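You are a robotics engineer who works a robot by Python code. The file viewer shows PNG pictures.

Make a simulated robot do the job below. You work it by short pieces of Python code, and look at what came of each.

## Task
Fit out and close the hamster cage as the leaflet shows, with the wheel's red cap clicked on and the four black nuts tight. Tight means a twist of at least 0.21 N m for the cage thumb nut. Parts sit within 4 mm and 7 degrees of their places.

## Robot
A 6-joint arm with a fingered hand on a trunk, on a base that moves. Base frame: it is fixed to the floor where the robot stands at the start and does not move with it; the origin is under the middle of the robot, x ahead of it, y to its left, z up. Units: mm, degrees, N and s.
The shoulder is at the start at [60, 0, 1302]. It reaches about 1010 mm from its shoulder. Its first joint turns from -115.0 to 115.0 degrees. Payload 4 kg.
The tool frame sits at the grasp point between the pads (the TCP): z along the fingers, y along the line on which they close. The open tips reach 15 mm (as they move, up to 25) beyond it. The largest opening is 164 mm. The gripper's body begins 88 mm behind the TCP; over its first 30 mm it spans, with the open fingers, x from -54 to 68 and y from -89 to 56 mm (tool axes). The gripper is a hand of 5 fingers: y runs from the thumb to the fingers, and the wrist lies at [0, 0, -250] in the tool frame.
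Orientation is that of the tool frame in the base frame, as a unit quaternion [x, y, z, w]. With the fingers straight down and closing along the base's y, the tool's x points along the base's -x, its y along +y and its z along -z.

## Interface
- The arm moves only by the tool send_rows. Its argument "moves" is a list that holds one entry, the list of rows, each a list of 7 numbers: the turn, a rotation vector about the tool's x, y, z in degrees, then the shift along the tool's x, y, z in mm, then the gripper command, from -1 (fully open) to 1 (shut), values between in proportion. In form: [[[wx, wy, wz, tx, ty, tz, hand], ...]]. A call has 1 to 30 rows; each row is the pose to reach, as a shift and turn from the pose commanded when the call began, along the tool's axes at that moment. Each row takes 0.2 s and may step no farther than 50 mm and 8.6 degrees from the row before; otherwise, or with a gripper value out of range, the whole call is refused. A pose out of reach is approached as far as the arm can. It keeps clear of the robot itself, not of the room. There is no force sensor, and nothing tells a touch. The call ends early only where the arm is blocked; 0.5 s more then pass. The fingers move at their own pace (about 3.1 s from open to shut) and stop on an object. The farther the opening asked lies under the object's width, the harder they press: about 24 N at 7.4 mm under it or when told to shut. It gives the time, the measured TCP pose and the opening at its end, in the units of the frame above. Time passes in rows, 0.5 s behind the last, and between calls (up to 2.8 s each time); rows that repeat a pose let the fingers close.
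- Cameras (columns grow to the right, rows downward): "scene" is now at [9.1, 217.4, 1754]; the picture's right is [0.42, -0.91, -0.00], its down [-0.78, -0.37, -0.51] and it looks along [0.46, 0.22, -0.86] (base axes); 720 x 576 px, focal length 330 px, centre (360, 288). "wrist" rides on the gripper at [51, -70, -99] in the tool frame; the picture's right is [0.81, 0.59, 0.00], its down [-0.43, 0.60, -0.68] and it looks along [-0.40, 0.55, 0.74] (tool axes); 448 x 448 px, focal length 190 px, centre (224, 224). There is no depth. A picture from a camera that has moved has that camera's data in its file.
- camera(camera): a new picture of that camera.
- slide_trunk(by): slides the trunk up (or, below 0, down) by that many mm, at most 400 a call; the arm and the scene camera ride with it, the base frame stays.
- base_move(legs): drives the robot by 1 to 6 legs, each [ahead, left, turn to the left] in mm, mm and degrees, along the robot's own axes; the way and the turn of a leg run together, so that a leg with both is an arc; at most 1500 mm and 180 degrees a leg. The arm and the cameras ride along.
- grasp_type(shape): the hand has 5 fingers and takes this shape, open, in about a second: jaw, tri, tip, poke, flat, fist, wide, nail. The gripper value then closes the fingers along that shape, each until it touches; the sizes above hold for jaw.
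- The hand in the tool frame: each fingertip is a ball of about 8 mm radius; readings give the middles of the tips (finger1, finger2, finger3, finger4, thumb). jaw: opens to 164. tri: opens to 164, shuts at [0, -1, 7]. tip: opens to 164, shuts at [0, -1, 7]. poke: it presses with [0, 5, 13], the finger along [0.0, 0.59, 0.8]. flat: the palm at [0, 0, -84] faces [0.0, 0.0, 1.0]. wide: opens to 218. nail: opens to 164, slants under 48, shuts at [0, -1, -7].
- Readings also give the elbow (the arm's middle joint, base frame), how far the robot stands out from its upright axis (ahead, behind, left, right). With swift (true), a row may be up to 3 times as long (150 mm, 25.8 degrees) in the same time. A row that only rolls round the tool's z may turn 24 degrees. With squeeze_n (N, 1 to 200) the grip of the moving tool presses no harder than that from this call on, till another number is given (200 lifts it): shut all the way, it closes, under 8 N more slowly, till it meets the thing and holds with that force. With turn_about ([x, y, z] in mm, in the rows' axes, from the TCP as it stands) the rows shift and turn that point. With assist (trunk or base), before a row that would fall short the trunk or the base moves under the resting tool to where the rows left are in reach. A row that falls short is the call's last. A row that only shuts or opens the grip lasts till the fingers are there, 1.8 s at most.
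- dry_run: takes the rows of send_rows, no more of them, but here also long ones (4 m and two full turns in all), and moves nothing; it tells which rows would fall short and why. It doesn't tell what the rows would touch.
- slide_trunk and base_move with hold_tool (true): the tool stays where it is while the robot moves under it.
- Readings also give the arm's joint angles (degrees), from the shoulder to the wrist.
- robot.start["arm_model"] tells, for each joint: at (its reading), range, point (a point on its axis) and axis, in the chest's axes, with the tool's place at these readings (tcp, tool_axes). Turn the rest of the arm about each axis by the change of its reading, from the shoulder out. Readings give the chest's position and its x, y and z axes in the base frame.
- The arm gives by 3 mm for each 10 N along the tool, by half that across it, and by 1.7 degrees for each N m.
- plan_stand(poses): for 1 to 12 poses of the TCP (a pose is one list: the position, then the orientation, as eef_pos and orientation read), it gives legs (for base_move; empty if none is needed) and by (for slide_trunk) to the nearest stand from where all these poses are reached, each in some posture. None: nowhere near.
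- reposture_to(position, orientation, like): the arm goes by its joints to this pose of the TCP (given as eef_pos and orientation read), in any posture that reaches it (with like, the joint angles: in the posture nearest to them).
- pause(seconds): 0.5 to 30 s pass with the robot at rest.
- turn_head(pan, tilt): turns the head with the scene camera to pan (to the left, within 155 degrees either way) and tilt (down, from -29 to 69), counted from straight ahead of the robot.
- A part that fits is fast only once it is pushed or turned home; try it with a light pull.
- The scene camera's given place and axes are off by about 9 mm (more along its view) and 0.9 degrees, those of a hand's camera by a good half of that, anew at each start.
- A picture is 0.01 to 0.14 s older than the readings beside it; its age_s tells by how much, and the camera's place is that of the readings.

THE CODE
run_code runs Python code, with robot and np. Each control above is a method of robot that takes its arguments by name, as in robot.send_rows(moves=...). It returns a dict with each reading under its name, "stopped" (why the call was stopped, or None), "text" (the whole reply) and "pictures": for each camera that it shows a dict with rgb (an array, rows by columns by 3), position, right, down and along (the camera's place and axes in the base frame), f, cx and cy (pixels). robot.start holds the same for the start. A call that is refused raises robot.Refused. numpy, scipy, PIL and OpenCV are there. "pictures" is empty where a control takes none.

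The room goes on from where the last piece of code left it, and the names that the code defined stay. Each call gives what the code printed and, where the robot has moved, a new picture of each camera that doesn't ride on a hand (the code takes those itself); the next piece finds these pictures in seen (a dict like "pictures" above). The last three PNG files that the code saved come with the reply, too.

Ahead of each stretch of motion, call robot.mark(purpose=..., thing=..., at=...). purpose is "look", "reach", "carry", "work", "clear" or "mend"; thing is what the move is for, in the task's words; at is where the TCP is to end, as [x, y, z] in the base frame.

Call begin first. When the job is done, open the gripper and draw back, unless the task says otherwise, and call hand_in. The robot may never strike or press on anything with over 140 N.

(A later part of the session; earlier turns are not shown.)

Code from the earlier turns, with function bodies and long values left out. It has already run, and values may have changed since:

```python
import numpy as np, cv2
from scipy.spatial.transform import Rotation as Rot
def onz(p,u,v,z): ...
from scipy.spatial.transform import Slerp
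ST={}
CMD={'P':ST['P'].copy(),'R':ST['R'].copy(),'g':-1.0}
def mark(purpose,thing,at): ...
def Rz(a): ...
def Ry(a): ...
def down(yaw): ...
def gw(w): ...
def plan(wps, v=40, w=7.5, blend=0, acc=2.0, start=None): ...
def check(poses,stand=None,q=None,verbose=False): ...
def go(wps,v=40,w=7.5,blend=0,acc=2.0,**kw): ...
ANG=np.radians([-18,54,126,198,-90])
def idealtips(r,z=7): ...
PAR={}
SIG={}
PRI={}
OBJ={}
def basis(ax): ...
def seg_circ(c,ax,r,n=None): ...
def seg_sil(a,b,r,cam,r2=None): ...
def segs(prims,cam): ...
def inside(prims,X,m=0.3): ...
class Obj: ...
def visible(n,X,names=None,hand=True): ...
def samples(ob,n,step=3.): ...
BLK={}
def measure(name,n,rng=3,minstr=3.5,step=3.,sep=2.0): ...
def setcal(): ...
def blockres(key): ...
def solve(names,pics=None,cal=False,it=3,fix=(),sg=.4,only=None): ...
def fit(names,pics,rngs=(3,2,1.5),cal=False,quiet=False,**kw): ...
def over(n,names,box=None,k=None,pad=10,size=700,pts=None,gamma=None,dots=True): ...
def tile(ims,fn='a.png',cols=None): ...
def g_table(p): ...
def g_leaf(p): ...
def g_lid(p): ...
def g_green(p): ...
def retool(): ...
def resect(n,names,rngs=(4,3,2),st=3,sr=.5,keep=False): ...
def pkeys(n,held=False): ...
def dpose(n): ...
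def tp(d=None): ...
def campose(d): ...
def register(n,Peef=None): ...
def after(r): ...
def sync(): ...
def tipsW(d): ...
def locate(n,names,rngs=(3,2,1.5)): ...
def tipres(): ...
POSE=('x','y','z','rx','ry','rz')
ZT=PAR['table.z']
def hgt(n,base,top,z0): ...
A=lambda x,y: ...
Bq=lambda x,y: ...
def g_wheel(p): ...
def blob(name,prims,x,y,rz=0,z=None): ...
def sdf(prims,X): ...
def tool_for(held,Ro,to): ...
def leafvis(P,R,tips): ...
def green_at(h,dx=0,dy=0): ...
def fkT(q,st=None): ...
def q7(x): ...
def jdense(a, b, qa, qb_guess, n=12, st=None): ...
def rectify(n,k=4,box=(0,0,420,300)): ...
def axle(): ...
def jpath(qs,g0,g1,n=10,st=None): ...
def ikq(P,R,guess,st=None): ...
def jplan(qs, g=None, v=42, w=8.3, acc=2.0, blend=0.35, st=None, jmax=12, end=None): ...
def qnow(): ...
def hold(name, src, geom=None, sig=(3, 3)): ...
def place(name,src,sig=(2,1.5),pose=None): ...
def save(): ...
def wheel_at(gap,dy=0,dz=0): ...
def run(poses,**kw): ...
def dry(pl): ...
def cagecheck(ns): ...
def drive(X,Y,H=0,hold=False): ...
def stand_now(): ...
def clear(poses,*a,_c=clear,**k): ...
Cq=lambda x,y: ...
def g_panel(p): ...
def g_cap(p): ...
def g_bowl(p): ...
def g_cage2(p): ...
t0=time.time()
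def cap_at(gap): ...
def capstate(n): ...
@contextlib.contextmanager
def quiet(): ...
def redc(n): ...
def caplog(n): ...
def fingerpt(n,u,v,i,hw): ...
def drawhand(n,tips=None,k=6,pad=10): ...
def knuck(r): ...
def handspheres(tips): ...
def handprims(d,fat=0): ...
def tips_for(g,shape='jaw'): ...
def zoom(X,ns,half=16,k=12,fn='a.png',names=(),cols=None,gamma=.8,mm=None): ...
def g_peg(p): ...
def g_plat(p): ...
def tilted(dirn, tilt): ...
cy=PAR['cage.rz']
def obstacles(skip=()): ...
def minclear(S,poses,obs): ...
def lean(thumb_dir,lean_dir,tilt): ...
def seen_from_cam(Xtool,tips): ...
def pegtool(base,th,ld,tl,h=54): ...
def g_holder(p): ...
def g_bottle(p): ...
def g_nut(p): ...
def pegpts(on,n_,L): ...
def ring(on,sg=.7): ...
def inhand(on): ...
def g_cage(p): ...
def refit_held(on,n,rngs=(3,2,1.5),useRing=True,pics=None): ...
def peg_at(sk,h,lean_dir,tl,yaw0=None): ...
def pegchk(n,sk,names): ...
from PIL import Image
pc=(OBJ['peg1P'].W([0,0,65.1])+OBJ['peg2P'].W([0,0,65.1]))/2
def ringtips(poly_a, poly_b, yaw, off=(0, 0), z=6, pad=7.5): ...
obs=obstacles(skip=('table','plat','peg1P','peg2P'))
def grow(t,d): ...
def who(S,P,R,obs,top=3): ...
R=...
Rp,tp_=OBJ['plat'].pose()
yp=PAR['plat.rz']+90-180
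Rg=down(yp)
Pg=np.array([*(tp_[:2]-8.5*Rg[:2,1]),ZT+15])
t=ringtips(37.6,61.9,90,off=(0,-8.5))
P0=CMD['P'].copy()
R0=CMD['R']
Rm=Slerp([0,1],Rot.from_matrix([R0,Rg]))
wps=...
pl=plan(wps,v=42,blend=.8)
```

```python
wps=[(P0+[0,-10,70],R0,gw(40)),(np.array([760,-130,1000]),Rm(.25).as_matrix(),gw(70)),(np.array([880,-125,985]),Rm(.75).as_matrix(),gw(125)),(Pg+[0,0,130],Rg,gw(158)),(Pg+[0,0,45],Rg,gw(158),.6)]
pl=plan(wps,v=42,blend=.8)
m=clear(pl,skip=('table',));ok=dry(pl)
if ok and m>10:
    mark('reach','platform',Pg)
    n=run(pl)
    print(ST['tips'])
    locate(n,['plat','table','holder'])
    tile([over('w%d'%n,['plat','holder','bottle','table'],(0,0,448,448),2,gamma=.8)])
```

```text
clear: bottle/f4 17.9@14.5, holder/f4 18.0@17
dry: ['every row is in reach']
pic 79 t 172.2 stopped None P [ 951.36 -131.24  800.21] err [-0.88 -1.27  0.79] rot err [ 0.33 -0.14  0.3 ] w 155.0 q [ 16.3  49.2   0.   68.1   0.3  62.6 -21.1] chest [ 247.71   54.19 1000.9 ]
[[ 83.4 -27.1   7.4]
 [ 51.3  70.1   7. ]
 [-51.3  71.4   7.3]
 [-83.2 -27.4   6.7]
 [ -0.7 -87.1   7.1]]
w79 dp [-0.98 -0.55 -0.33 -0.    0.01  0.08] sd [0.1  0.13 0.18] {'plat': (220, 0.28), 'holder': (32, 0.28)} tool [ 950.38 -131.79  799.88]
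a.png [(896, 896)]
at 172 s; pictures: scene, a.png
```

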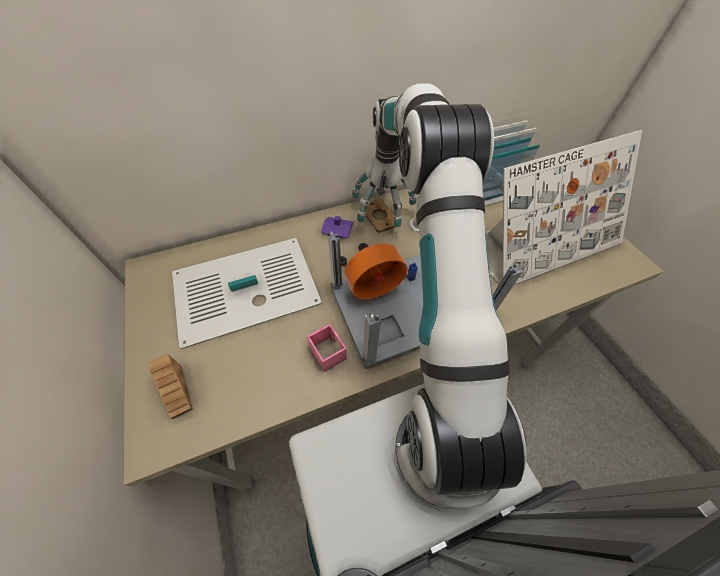

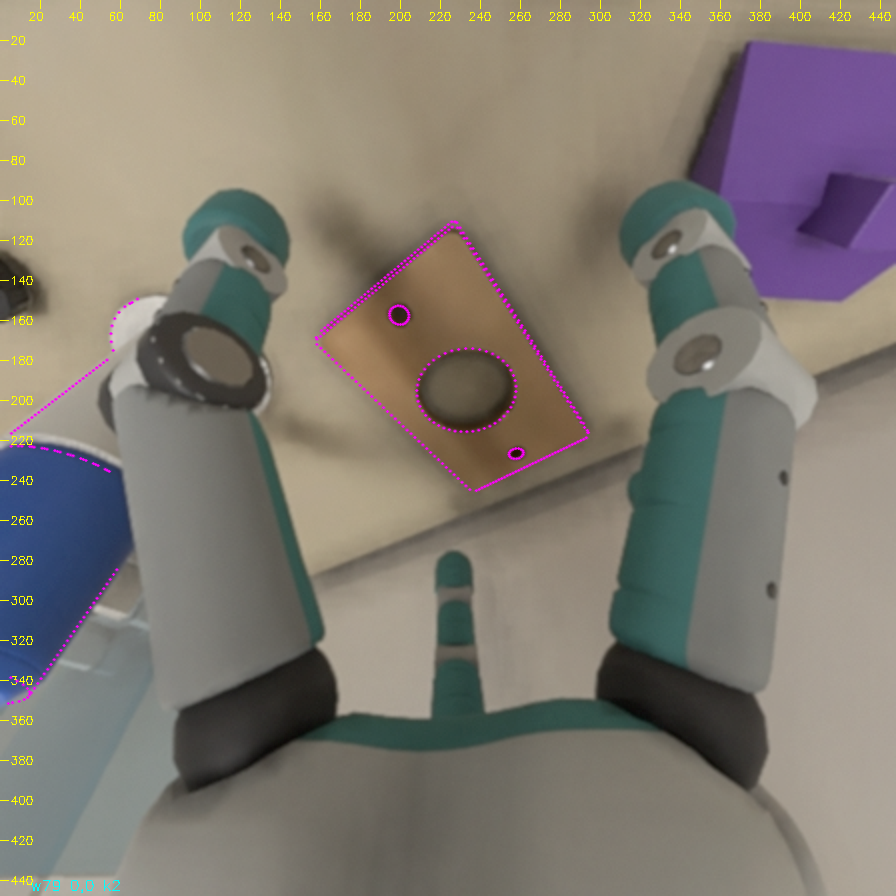

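```python
for u,v in ((374.5,21),(345,90),(420,150)): print(onz('w79',u,v,ZT+3),onz('w79',u,v,ZT+20))
print(OBJ['holder'].geom(OBJ['holder'].p()),OBJ['holder'].pose()[1],ZT,PAR['table.z'])
print(idealtips(88)@Rg.T+Pg)
tile([over('w79',[],(330,0,448,170),6,gamma=.8)])
```

```text
[901.95  -1.1  742.43] [898.16  -9.92 759.43]
[928.37 -20.92 742.43] [921.77 -27.63 759.43]
[1007.14   26.9   742.43] [992.13  15.09 759.43]
[('cyl', (0, 0, 0), (0, 0, np.float64(3.7007733267801997)), np.float64(33.52168635711244)), ('cyl', (0, 0, np.float64(3.7007733267801997)), (0, 0, np.float64(83.09917606547357)), np.float64(22.956816970220917))] [ 883.79 -231.66  740.1 ] 739.4251118318244 740.0992367932862
[[ 918.33  -48.76  747.43]
 [1018.99  -72.62  747.43]
 [1027.41 -175.72  747.43]
 [ 931.96 -215.59  747.43]
 [ 864.54 -137.13  747.43]]
a.png [(708, 1020)]
at 172 s; pictures: a.png
```

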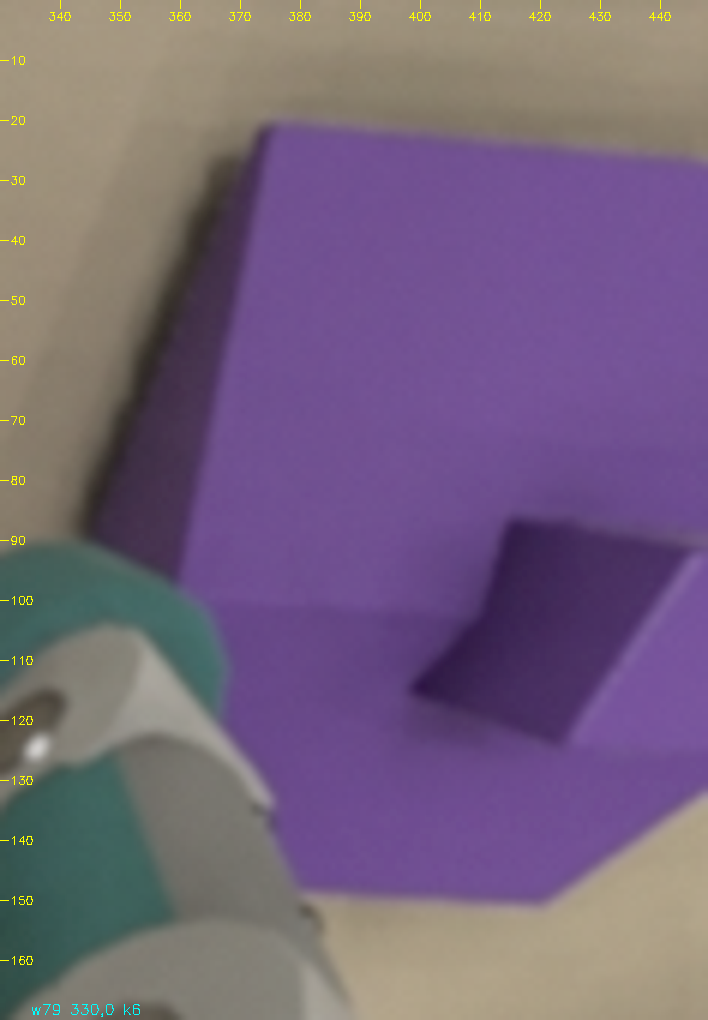

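```python
n=go([(Pg+[1.2,1.2,0],Rg,gw(156))],v=13)
locate(n,['plat'])
P_,R_=tp();print(ST['tips'],'plat in tool',R_.T@(OBJ['plat'].pose()[1]-P_))
print(tipsW('w%d'%n))
tile([over('w%d'%n,['plat'],(60,60,400,400),3,gamma=.8)])
```

```text
pic 80 t 173.6 stopped None P [ 954.45 -129.77  756.23] err [ 1.   -1.01  1.81] rot err [0.24 0.04 0.35] w 156.9 q [ 16.1  53.1   0.   67.9   0.3  58.8 -21. ] chest [ 247.78   54.13 1000.9 ]
w80 dp [-1.85 -0.22  0.35 -0.02  0.    0.01] sd [0.09 0.09 0.17] {'plat': (252, 0.29)} tool [ 952.6  -129.99  756.59]
[[ 82.3 -27.2   6.6]
 [ 49.7  69.5   6.4]
 [-50.1  69.8   7.3]
 [-81.5 -27.1   7.2]
 [ -0.3 -86.1   6.9]] plat in tool [-0.06  8.15 16.48]
[[ 918.28  -50.37  750.33]
 [1017.47  -74.36  750.36]
 [1026.52 -173.75  749.06]
 [ 932.74 -213.52  749.07]
 [ 866.85 -137.81  749.71]]
a.png [(1020, 1020)]
at 174 s; pictures: scene, a.png
```

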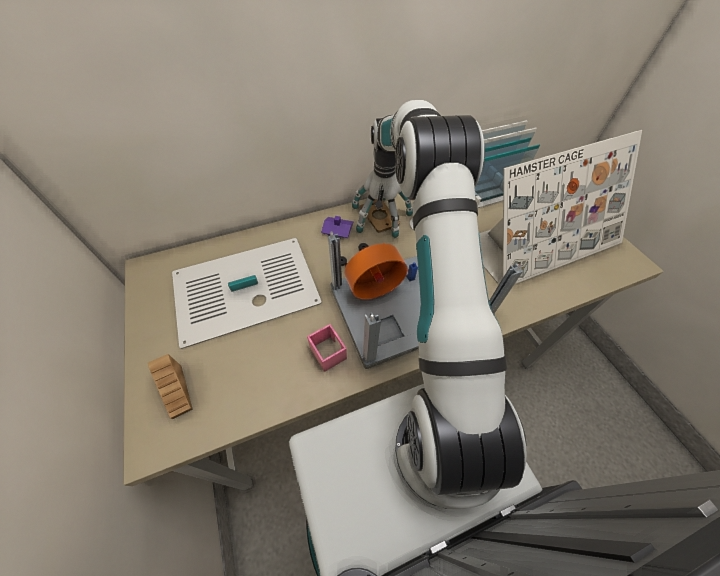

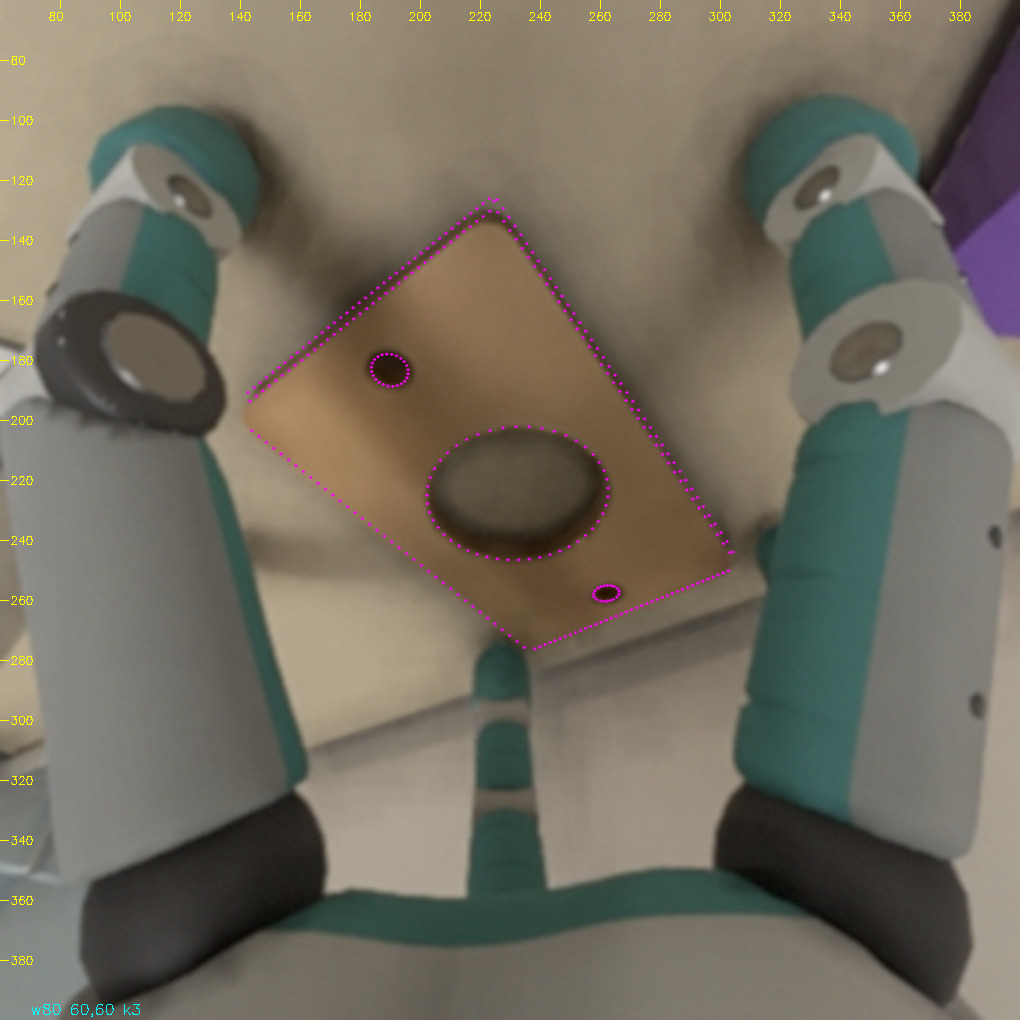

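```python
P1=CMD['P']+[0,0,-1.5]
n=run([(P1,Rg,gw(w_)) for w_ in (148,140,133,125,116,107,98,90,83,77,72,70)],squeeze_n=14)
print(ST['tips'],np.hypot(*ST['tips'][:,:2].T))
tile([over('w%d'%n,['plat'],(60,60,400,400),3,gamma=.8)])
```

```text
pic 81 t 176.9 stopped None P [ 954.26 -129.43  756.18] err [ 0.82 -0.67  3.26] rot err [0.24 0.12 0.35] w 89.5 q [ 16.1  53.2   0.   67.8   0.2  59.  -20.9] chest [ 247.27   54.29 1000.9 ]
[[ 44.1 -14.7   7.2]
 [ 44.3  60.2   7.2]
 [-44.4  60.2   6.9]
 [-44.2 -13.6   5.9]
 [  0.2 -44.1   6.9]] [46.49 74.74 74.8  46.24 44.1 ]
a.png [(1020, 1020)]
at 177 s; pictures: scene, a.png
```

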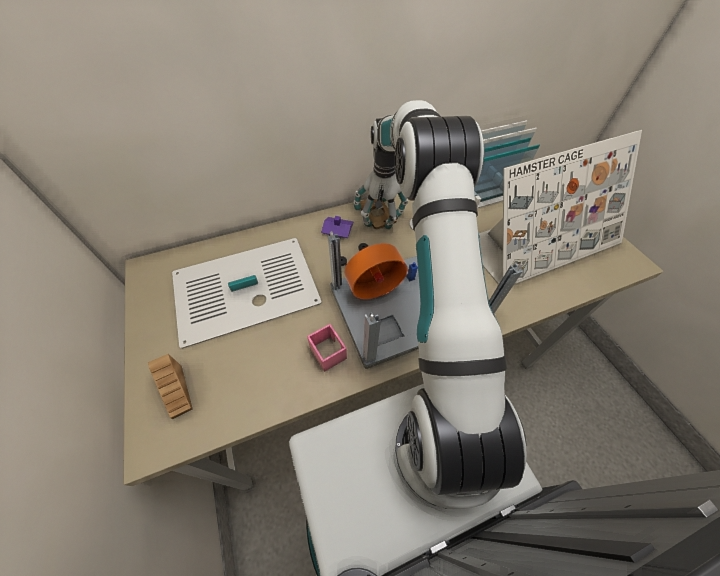

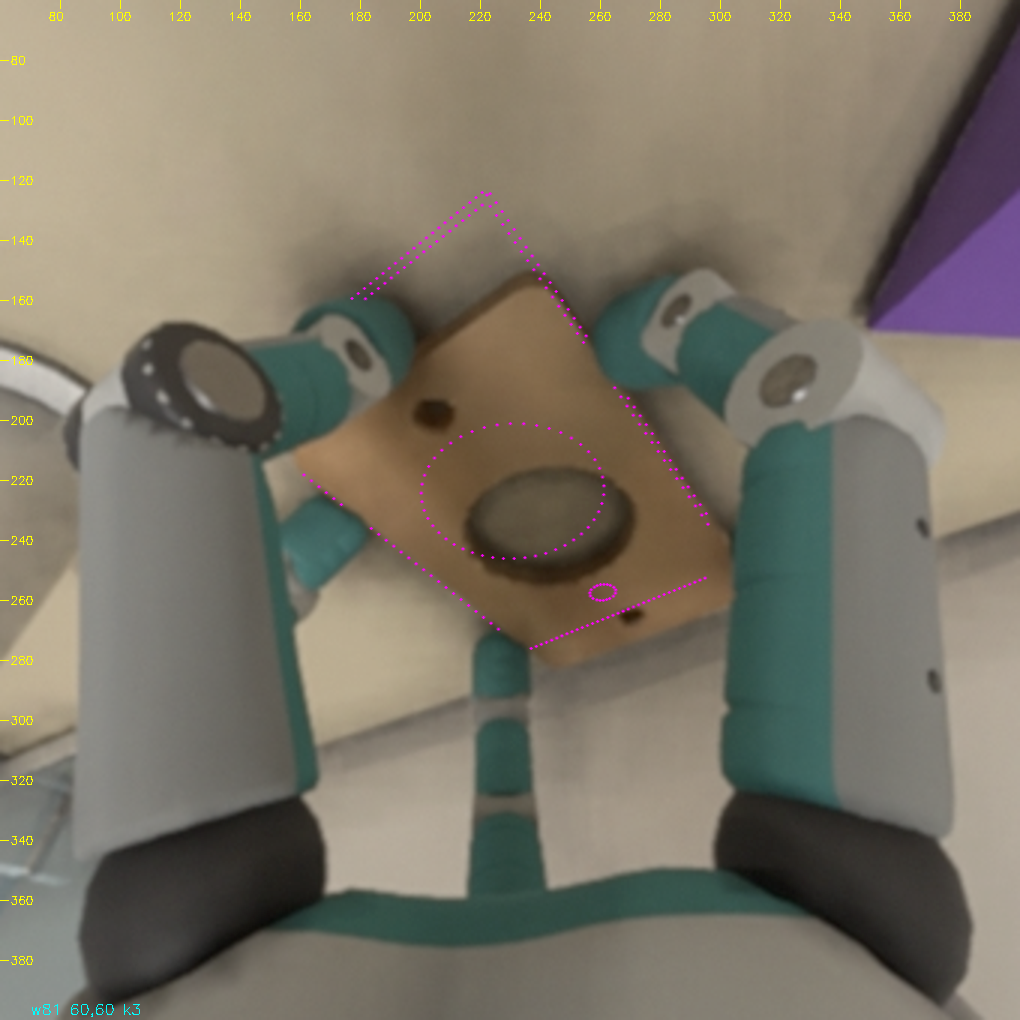

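```python
mark('carry','platform',pc+[0,-25,15])
n=go([(CMD['P']+[-4,0,45],None,None)],v=10)
print(ST['tips'])
tile([over('w%d'%n,[],(100,100,360,360),4,gamma=.8)])
```

```text
pic 82 t 178.6 stopped None P [ 949.52 -129.38  799.49] err [ 0.07 -0.61  1.57] rot err [ 0.31 -0.17  0.21] w 85.2 q [ 16.3  48.9   0.   68.8   0.3  62.2 -21.1] chest [ 247.71   54.19 1000.9 ]
[[ 42.1 -13.2   6. ]
 [ 42.2  51.1   7.4]
 [-43.6  50.5   7.8]
 [-42.3 -13.3   6.3]
 [ -0.3 -40.9   4.2]]
a.png [(1040, 1040)]
at 179 s; pictures: scene, a.png
```

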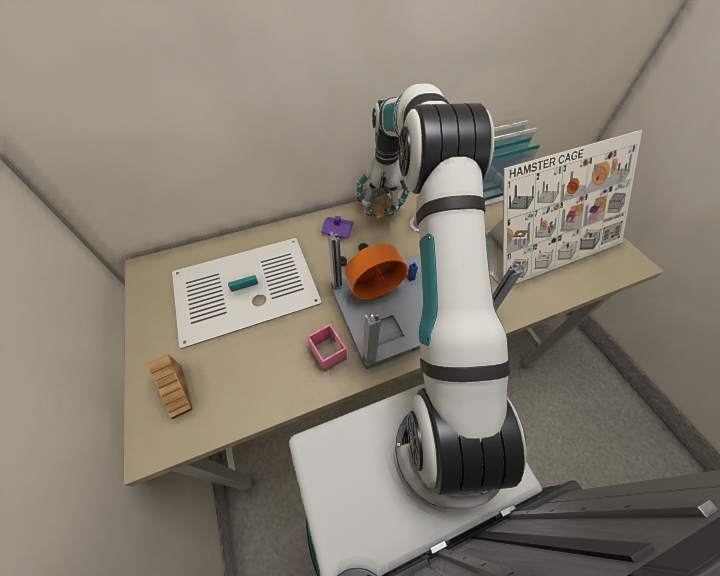

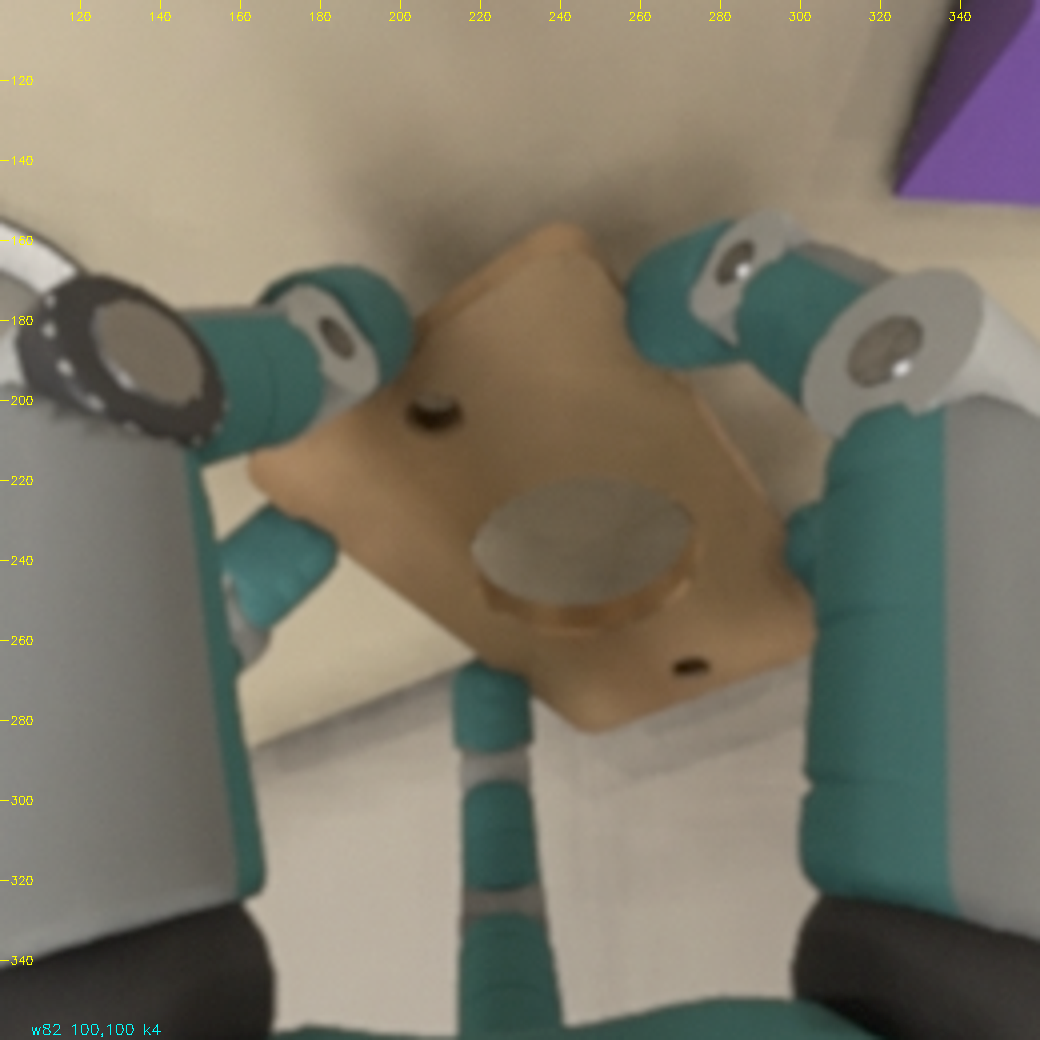

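```python
OBJ['plat'].pics=[0,80]
PAR_plat={k:PAR[v] for k,v in OBJ['plat'].keys.items()}
Rt,Pt=tp()[1],tp()[0]
# start pose: shifted 17 mm, lifted
sv={k:PAR['plat.'+k] for k in ('x','y','z')}
t0=Pt+Rt@np.array([0,27,16.5])
PAR['plat.x'],PAR['plat.y'],PAR['plat.z']=t0
hold('platH','plat',sig=(4,3))
for k in sv: PAR['plat.'+k]=sv[k]
OBJ['platH'].pics=[82,999]
fit(['platH'],['w82'],(5,3,2,1.5),only=POSE)
inhand('platH')
R,t=OBJ['platH'].pose();print('tips in plate frame',(tipsW('w82')-t)@R)
tile([over('w82',['platH'],(140,140,330,300),6,gamma=.8)])
```

```text
Traceback (most recent call last):
  File "code135", line 5, in <module>
    sv={k:PAR['plat.'+k] for k in ('x','y','z')}
          ~~~^^^^^^^^^^^
KeyError: 'plat.z'
at 179 s; pictures: none, as the robot has not moved
```

```python
hold('platH','plat',sig=(6,4))
OBJ['platH'].pics=[82,999]
PAR['platH.x'],PAR['platH.y'],PAR['platH.z']=0,27,16.5
print(OBJ['platH'].keys, PRI.get('platH.x'), SIG.get('platH.x'))
for k in 'xyz': PRI['platH.'+k]=PAR['platH.'+k]
inhand('platH')
fit(['platH'],['w82'],(5,3,2,1.5),only=POSE)
inhand('platH')
R,t=OBJ['platH'].pose();print('tips in plate frame',(tipsW('w82')-t)@R)
tile([over('w82',['platH'],(140,140,330,300),6,gamma=.8)])
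```

```text
{'x': 'platH.x', 'y': 'platH.y', 'z': 'platH.z', 'rx': 'platH.rx', 'ry': 'platH.ry', 'rz': 'platH.rz', 'a': 'plat.a', 'b': 'plat.b', 't': 'plat.t', 'cx': 'plat.cx', 'cy': 'plat.cy', 'r': 'plat.r', 'hx': 'plat.hx', 'h1': 'plat.h1', 'h2': 'plat.h2', 'hr': 'plat.hr'} -1.1531740605208272 6
code99:13: RuntimeWarning: invalid value encountered in arccos
  R,t=OBJ[on].pose();P_,R_=tp();print(on,'world origin',t,'axis',R[:,2],'tilt from vertical %.1f'%np.degrees(np.arccos(abs(R[2,2]))),'| in tool',R_.T@(t-P_),'axis',R_.T@R[:,2],'tilt %.1f'%np.degrees(np.arccos(abs(R_[:,2]@R[:,2]))))
platH world origin [ 976.47 -126.99  783.09] axis [-0.  0.  1.] tilt from vertical nan | in tool [ 0.  27.  16.5] axis [ 0.01  0.   -1.  ] tilt 0.4
platH {'x': '0.96+-0.37', 'y': '26.66+-0.44', 'z': '15.14+-0.58', 'rx': '0.83+-0.28', 'ry': '-0.83+-0.46', 'rz': '-0.17+-0.22', 'a': np.float64(37.65), 'b': np.float64(61.87), 't': np.float64(8.08), 'r': np.float64(23.93), 'hx': np.float64(-0.32), 'h1': np.float64(48.7), 'h2': np.float64(-49.42), 'hr': np.float64(4.0)}
platH     {'w82': (137, 0.43)}
platH world origin [ 976.04 -126.06  784.45] axis [0.01 0.02 1.  ] tilt from vertical 1.2 | in tool [ 0.96 26.66 15.14] axis [ 0.02  0.02 -1.  ] tilt 1.5
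tips in plate frame [[ 40.92  40.06   9.23]
 [ 41.09 -24.26   8.99]
 [-44.68 -23.75   6.89]
 [-43.45  40.07   7.27]
 [ -1.52  67.74   9.7 ]]
a.png [(1140, 960)]
at 179 s; pictures: a.png
```

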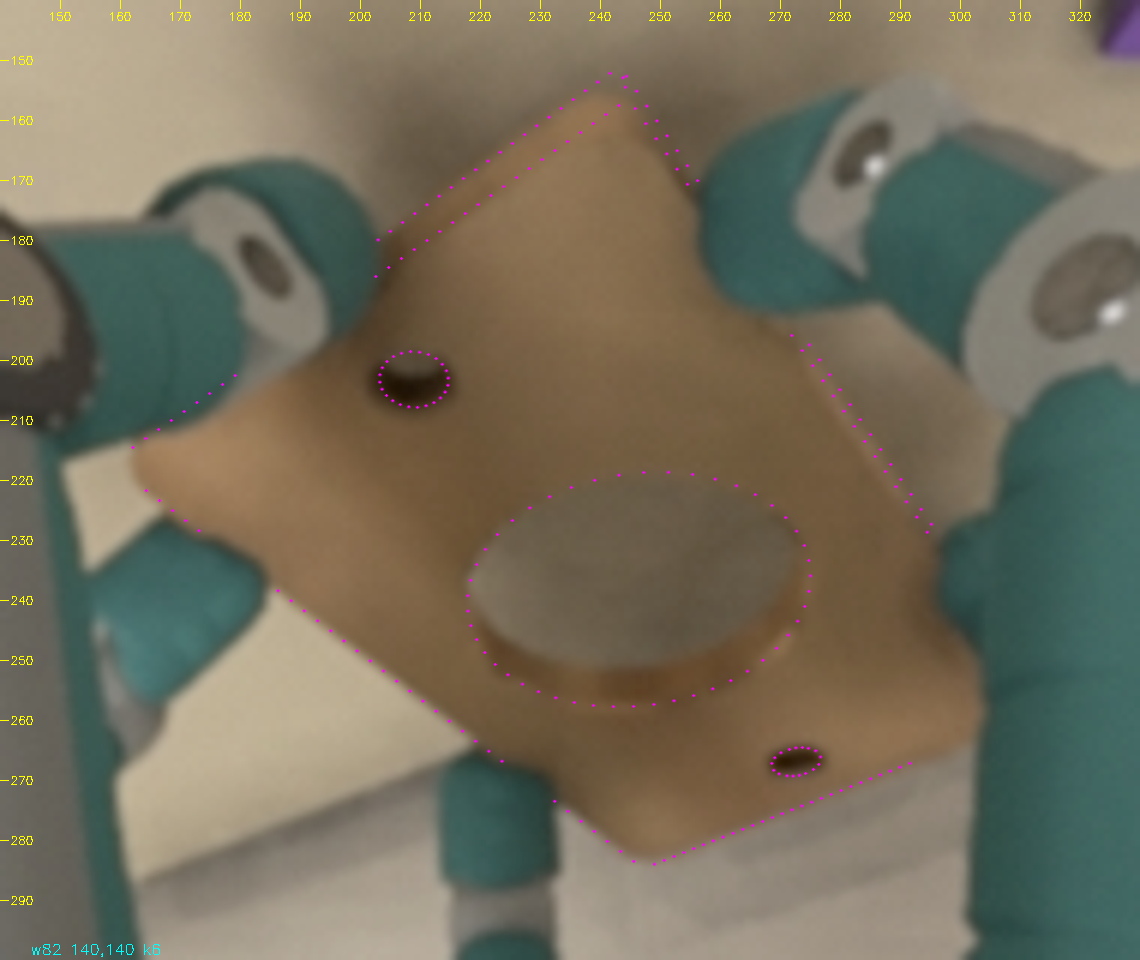

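```python
pin1=OBJ['peg2P'].W([0,0,75]);pin2=OBJ['peg1P'].W([0,0,75]);print(pin1,pin2,np.linalg.norm(pin1-pin2))
yawp=np.degrees(np.arctan2(*(pin1-pin2)[[1,0]]))-90;print(yawp)
def plat_at(h,tl=6,dxy=(0,0),yaw=None):
    Ro=Rz(yawp if yaw is None else yaw)@Ry(-tl)@Rz(180)
    hc=np.array([-0.3,-0.36,0])
    return tool_for('platH',Ro,np.array([*((pin1+pin2)[:2]/2+dxy),809.9+h])-Ro@hc)
obs=obstacles(skip=('table','plat','peg1P','peg2P'))
for tl in (0,4,6,8):
    P,R=plat_at(0,tl);print(tl,P,np.degrees(np.arctan2(R[1,1],R[0,1])),who(handspheres(ST['tips']),P,R,obs,3),who(handspheres(idealtips(78)),P,R,obs,3))
Ph,Rh=plat_at(24)
P0=CMD['P'].copy();R0=CMD['R'];Rm=Slerp([0,1],Rot.from_matrix([R0,Rh]))
wps=[(P0+[-8,0,120],R0,None),(np.array([860,-140,1000]),Rm(.3).as_matrix()),(np.array([720,-170,1015]),Rm(.95).as_matrix()),(Ph+[-12,0,110],Rh),(Ph+[-4,0,40],Rh,None,.6),(Ph,Rh,None,.35)]
pl=plan(wps,v=36,w=6.5,blend=.8)
m=clear(pl,held='platH',tips=ST['tips'],skip=('table',));ok=dry(pl);check(pl)
```

```text
[ 699.99 -105.39  819.26] [ 701.9  -203.39  820.31] 98.0212845014181
1.1188436554971588
0 [ 702.45 -181.65  824.54] 91.15466357061345 [(('cage', 5), -4.6), (('cage', 13), 5.7), (('cage', 3), 7.1)] [(('cage', 5), -4.6), (('cage', 13), 5.6), (('studs', 5), 8.2)]
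4 [ 701.43 -181.67  824.57] 91.2262531111076 [(('cage', 5), 1.4), (('cage', 13), 4.4), (('cage', 3), 5.9)] [(('cage', 5), 1.4), (('cage', 13), 4.1), (('cage', 3), 7.6)]
6 [ 700.92 -181.68  824.56] 91.26187325625716 [(('cage', 13), 3.8), (('cage', 5), 4.7), (('cage', 3), 4.9)] [(('cage', 13), 3.4), (('cage', 5), 4.7), (('cage', 3), 6.0)]
8 [ 700.41 -181.69  824.53] 91.29731903263985 [(('cage', 13), 3.3), (('cage', 3), 4.3), (('cage', 5), 7.0)] [(('cage', 13), 2.8), (('cage', 3), 4.6), (('cage', 5), 7.0)]
clear: cage/k4 3.2@22.5, cage/f4 4.2@22.5, cage/held 4.7@26, cage/palm 11.2@26, studs/k4 13.0@21, studs/f4 14.0@21, studs/palm 16.2@26, peg1P/held 16.9@26, peg2P/held 17.3@26, peg1P/th 21.5@26, studs/held 22.3@18.5, cage/th 24.6@26
dry: ['every row is in reach']
27 rows; max err 0.0 qmin [  15.96    2.71   66.04   -0.13   45.07 -127.39] qmax [ 33.55  48.65 118.78   4.97  74.13 -20.51] max step 7.899815118581174 end [  32.86   12.83  118.78    4.97   45.07 -127.39]
at 179 s; pictures: scene
```

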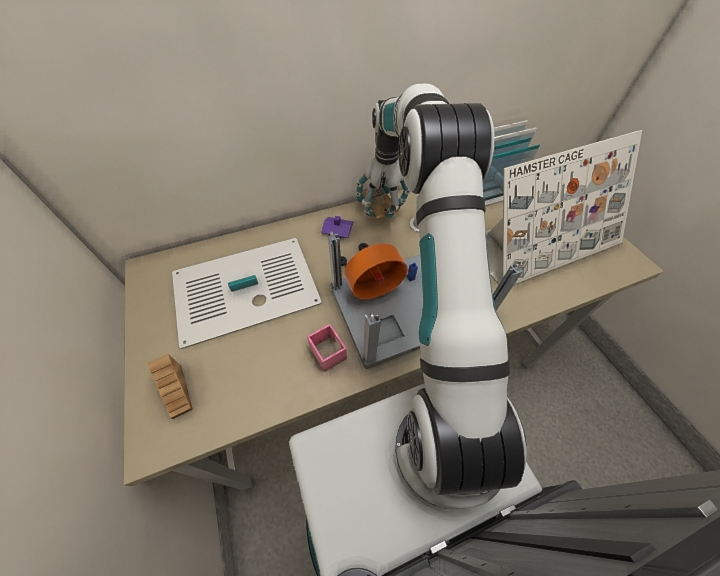

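```python
Ph,Rh=plat_at(24,5)
Rm=Slerp([0,1],Rot.from_matrix([R0,Rh]))
wps=[(P0+[-8,0,120],R0,None),(np.array([860,-140,1000]),Rm(.3).as_matrix()),(np.array([720,-165,1015]),Rm(.95).as_matrix()),(Ph+[-6,11,110],Rh),(Ph+[-4,9,35],Rh,None,.7),(Ph+[0,1.5,0],Rh,None,.35)]
pl=plan(wps,v=36,w=6.5,blend=.8)
m=clear(pl,held='platH',tips=ST['tips'],skip=('table',));ok=dry(pl)
if ok and m>3:
    n=run(pl);print(ST['tips'])
    locate(n,['cage'])
    tile([over('w%d'%n,['platH','peg1P','peg2P'],(140,130,330,300),6,gamma=.8)])
```

```text
clear: cage/held 4.9@25, cage/k4 5.5@25, cage/f4 6.8@25, cage/palm 10.1@25, studs/palm 15.9@25, peg1P/held 16.0@25, peg2P/held 18.2@25, studs/k4 19.2@25, wheelP/held 20.6@22, peg1P/th 20.6@25, studs/f4 22.2@21.5, cage/th 24.4@25
dry: ['every row is in reach']
pic 83 t 184.1 stopped None P [ 701.53 -180.65  847.42] err [ 0.36 -0.48 -1.15] rot err [0.16 0.2  0.06] w 84.3 q [  32.7   13.3    0.   118.1    4.4   46.2 -126.6] chest [ 245.44   54.09 1000.9 ]
[[ 41.7 -13.9   6.2]
 [ 42.2  51.1   7.4]
 [-41.9  51.    8. ]
 [-42.3 -13.3   6.3]
 [ -0.5 -40.8   6.3]]
w83 dp [-0.72  0.06 -0.41  0.01  0.05 -0.08] sd [0.13 0.04 0.05] {'cage': (329, 0.23)} tool [ 700.81 -180.6   847.01]
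a.png [(1140, 1020)]
at 184 s; pictures: scene, a.png
```

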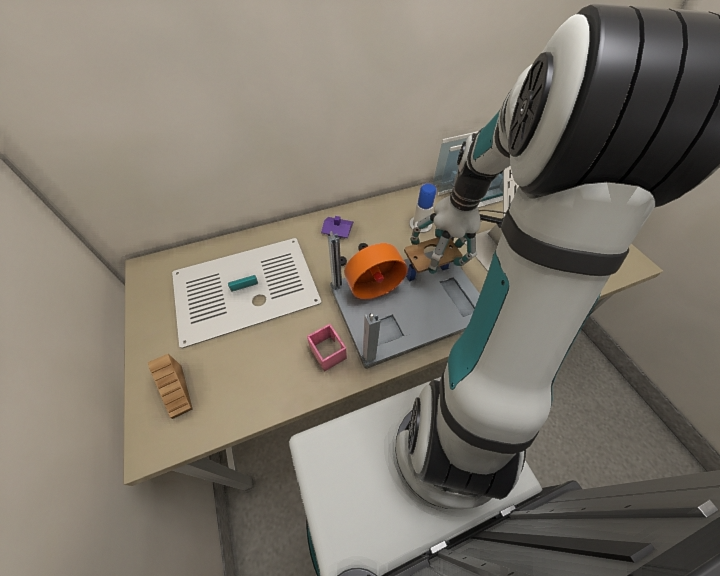

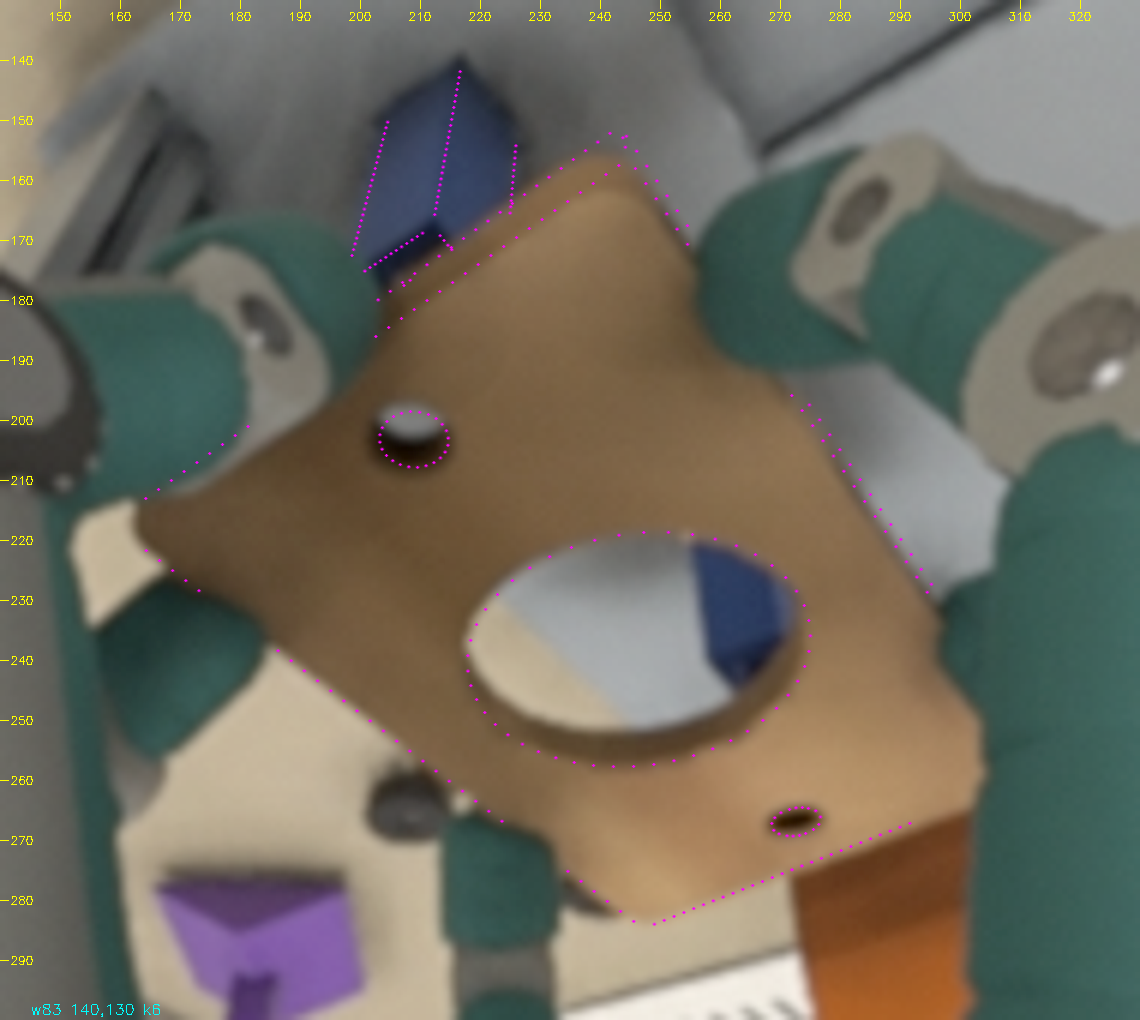

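```python
locate('s83',['cage'])
for k in [k for k in BLK if k[0]=='platH']: del BLK[k]
fit(['platH'],['w83','s83'],(2.5,2,1.5),only=POSE)
inhand('platH')
def holes():
    o=OBJ['platH'];a=o.W([-.32,48.7,0]);b=o.W([-.32,-49.4,0]);print('near hole-pin2',a-pin2,'far hole-pin1',b-pin1);return a-pin2,b-pin1
holes()
R,t=OBJ['platH'].pose();print('tips in plate frame',(tipsW('w83')-t)@R)
tile([over('w83',['platH','peg1P','peg2P'],(155,130,310,295),6,gamma=.8),over('s83',['platH','peg1P','peg2P'],(400,225,470,290),14,gamma=.8)])
```

```text
s83 dp [ 0.42 -0.16  0.   -0.02 -0.01 -0.05] sd [0.56 0.52 0.67] {'cage': (182, 0.1)} tool [ 700.81 -180.6   847.01]
platH {'x': '0.80+-0.16', 'y': '25.58+-0.23', 'z': '14.24+-0.26', 'rx': '0.98+-0.18', 'ry': '0.49+-0.32', 'rz': '0.55+-0.15', 'a': np.float64(37.65), 'b': np.float64(61.87), 't': np.float64(8.08), 'r': np.float64(23.93), 'hx': np.float64(-0.32), 'h1': np.float64(48.7), 'h2': np.float64(-49.42), 'hr': np.float64(4.0)}
platH     {'w83': (162, 0.46), 's83': (42, 0.13)}
platH world origin [ 700.37 -154.72  833.28] axis [-0.06 -0.    1.  ] tilt from vertical 3.4 | in tool [ 0.8  25.58 14.24] axis [-0.    0.02 -1.  ] tilt 1.2
near hole-pin2 [-0.89 -0.03 12.92] far hole-pin1 [ 0.37  0.07 14.1 ]
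tips in plate frame [[ 40.4   40.18   7.08]
 [ 41.76 -24.82   7.21]
 [-42.34 -25.85   6.92]
 [-43.59  38.46   7.3 ]
 [ -2.16  66.51   6.58]]
a.png [(930, 990), (980, 910)]
at 184 s; pictures: a.png
```

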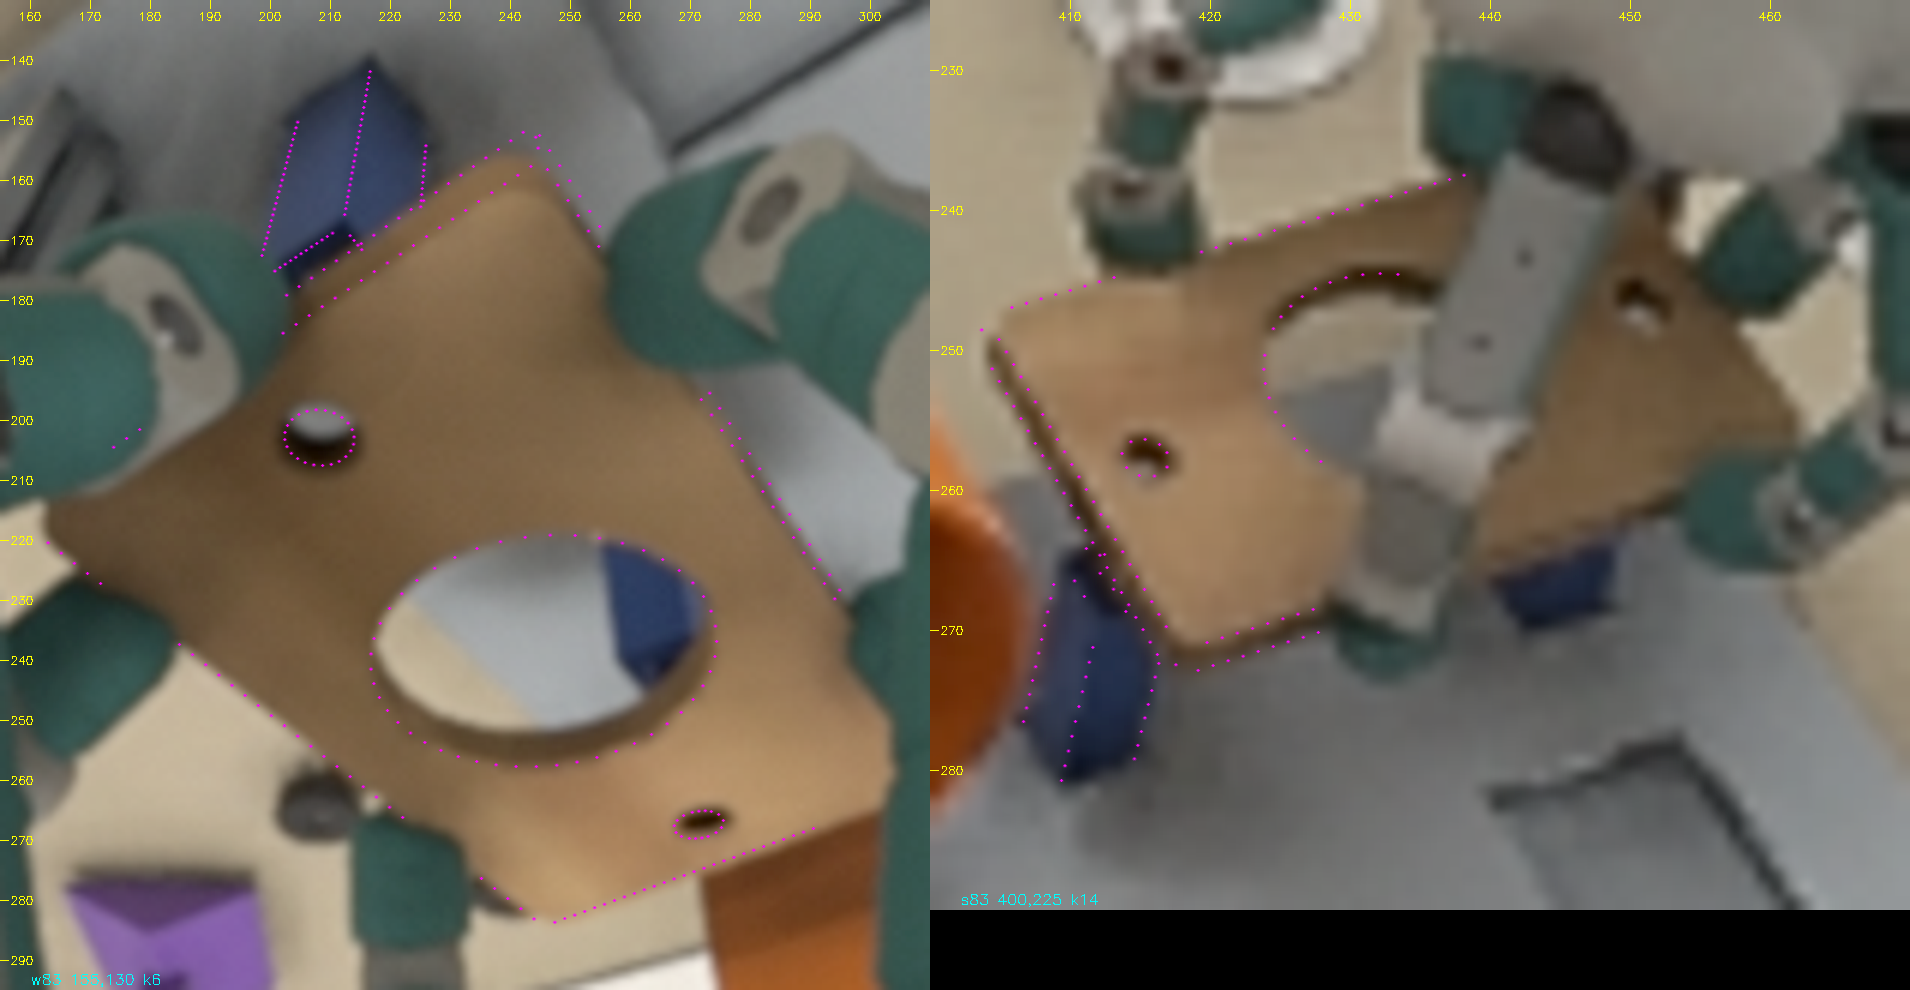

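```python
P,R=plat_at(6,3.6)
print(P,CMD['P'],tp()[0])
n=go([(P+[0.2,0.2,0.5],R,None)],v=5)
locate(n,['cage']);holes();print('dev',tp()[0]-CMD['P'],ST['tips'].ravel())
tile([over('w%d'%n,['platH','peg1P','peg2P'],(155,130,310,295),6,gamma=.8),over('s%d'%n,['platH'],(400,225,470,290),14,gamma=.8)])
```

```text
[ 701.39 -180.6   829.64] [ 701.17 -180.18  848.57] [ 700.81 -180.6   847.01]
pic 84 t 185.6 stopped None P [ 701.53 -181.7   830.51] err [-0.06 -1.3   0.37] rot err [ 0.09  0.19 -0.16] w 84.3 q [  32.7   15.3    0.   118.4    4.5   44.  -127.3] chest [ 245.44   54.09 1000.9 ]
w84 dp [ 0.31  0.8  -0.36 -0.06 -0.02 -0.07] sd [0.12 0.05 0.19] {'cage': (272, 0.21)} tool [ 701.84 -180.9   830.15]
near hole-pin2 [ 0.34 -0.35 -3.92] far hole-pin1 [ 0.74 -0.26 -2.81]
dev [ 0.25 -0.5   0.01] [ 41.7 -13.9   6.2  42.2  51.1   7.4 -41.9  51.    8.  -42.3 -13.3   6.3  -0.5 -40.8   6.3]
a.png [(930, 990), (980, 910)]
at 186 s; pictures: scene, a.png
```

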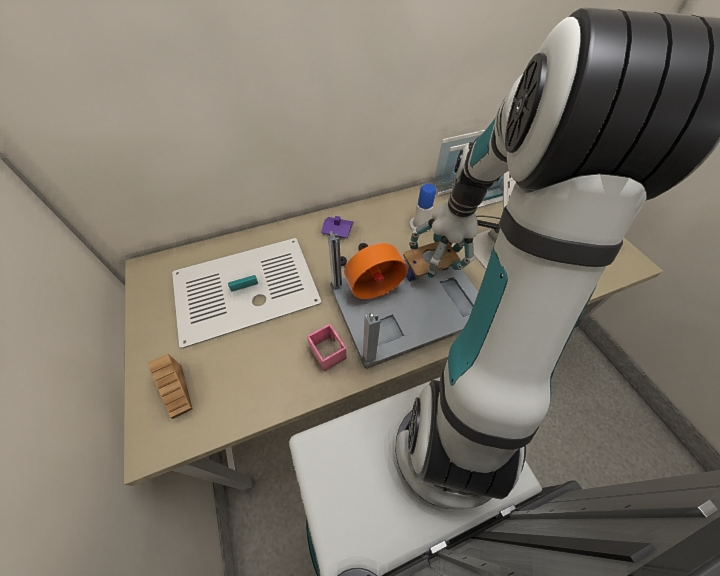

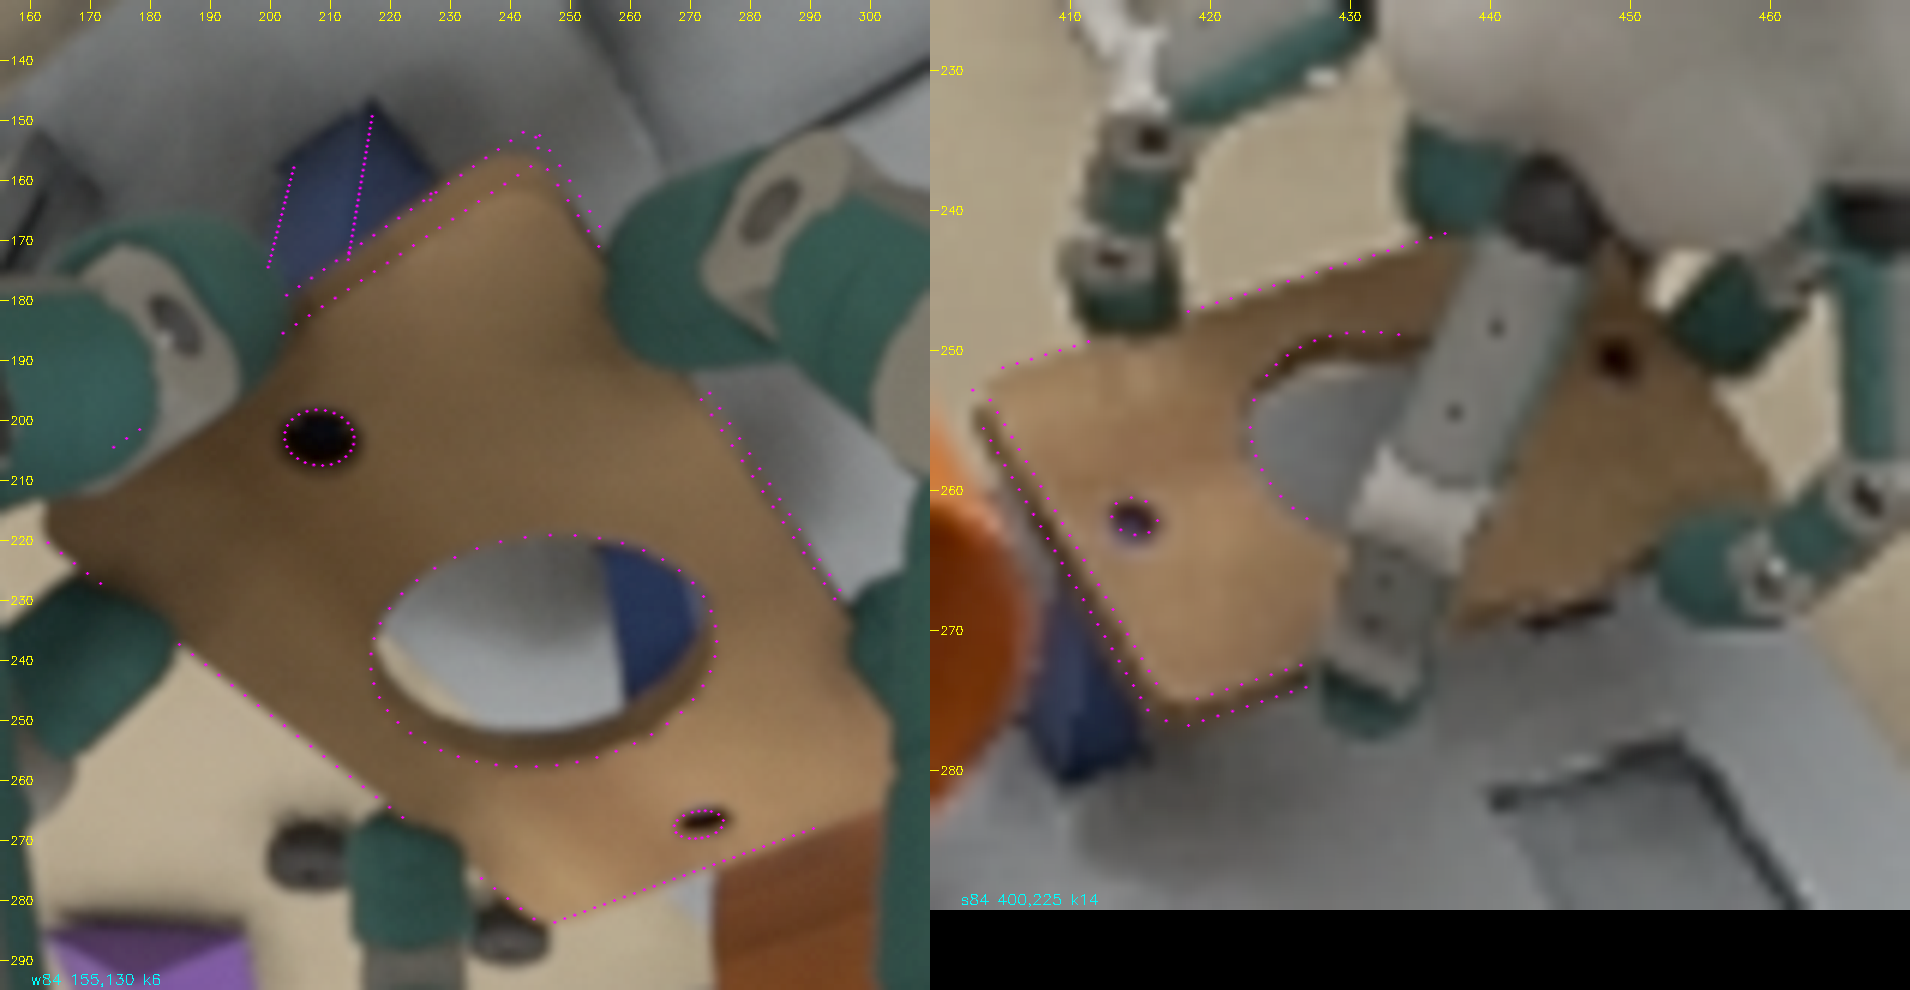

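```python
n=go([(CMD['P']+[0,0.3,-9],None,None)],v=4)
locate(n,['cage']);holes();print('dev',tp()[0]-CMD['P'],ST['tips'].ravel())
tile([over('w%d'%n,['platH','peg1P','peg2P'],(155,130,310,295),6,gamma=.8),over('s%d'%n,['platH'],(400,225,470,290),14,gamma=.8)])
```

```text
pic 85 t 186.8 stopped None P [ 702.14 -181.6   825.08] err [ 0.55 -1.5   3.94] rot err [-0.07  0.15 -0.16] w 84.2 q [  32.6   16.     0.   118.5    4.5   43.1 -127.3] chest [ 244.98   53.69 1001.5 ]
w85 dp [-0.31  0.2  -0.74 -0.02 -0.   -0.08] sd [0.11 0.05 0.17] {'cage': (280, 0.21)} tool [ 701.83 -181.4   824.34]
near hole-pin2 [ 0.33 -0.88 -9.68] far hole-pin1 [ 0.74 -0.79 -8.78]
dev [ 0.24 -1.3   3.2 ] [ 42.1 -13.2   6.2  42.2  51.1   7.4 -41.4  50.3   6.9 -42.3 -13.3   6.3  -0.5 -40.8   6.3]
a.png [(930, 990), (980, 910)]
at 187 s; pictures: scene, a.png
```

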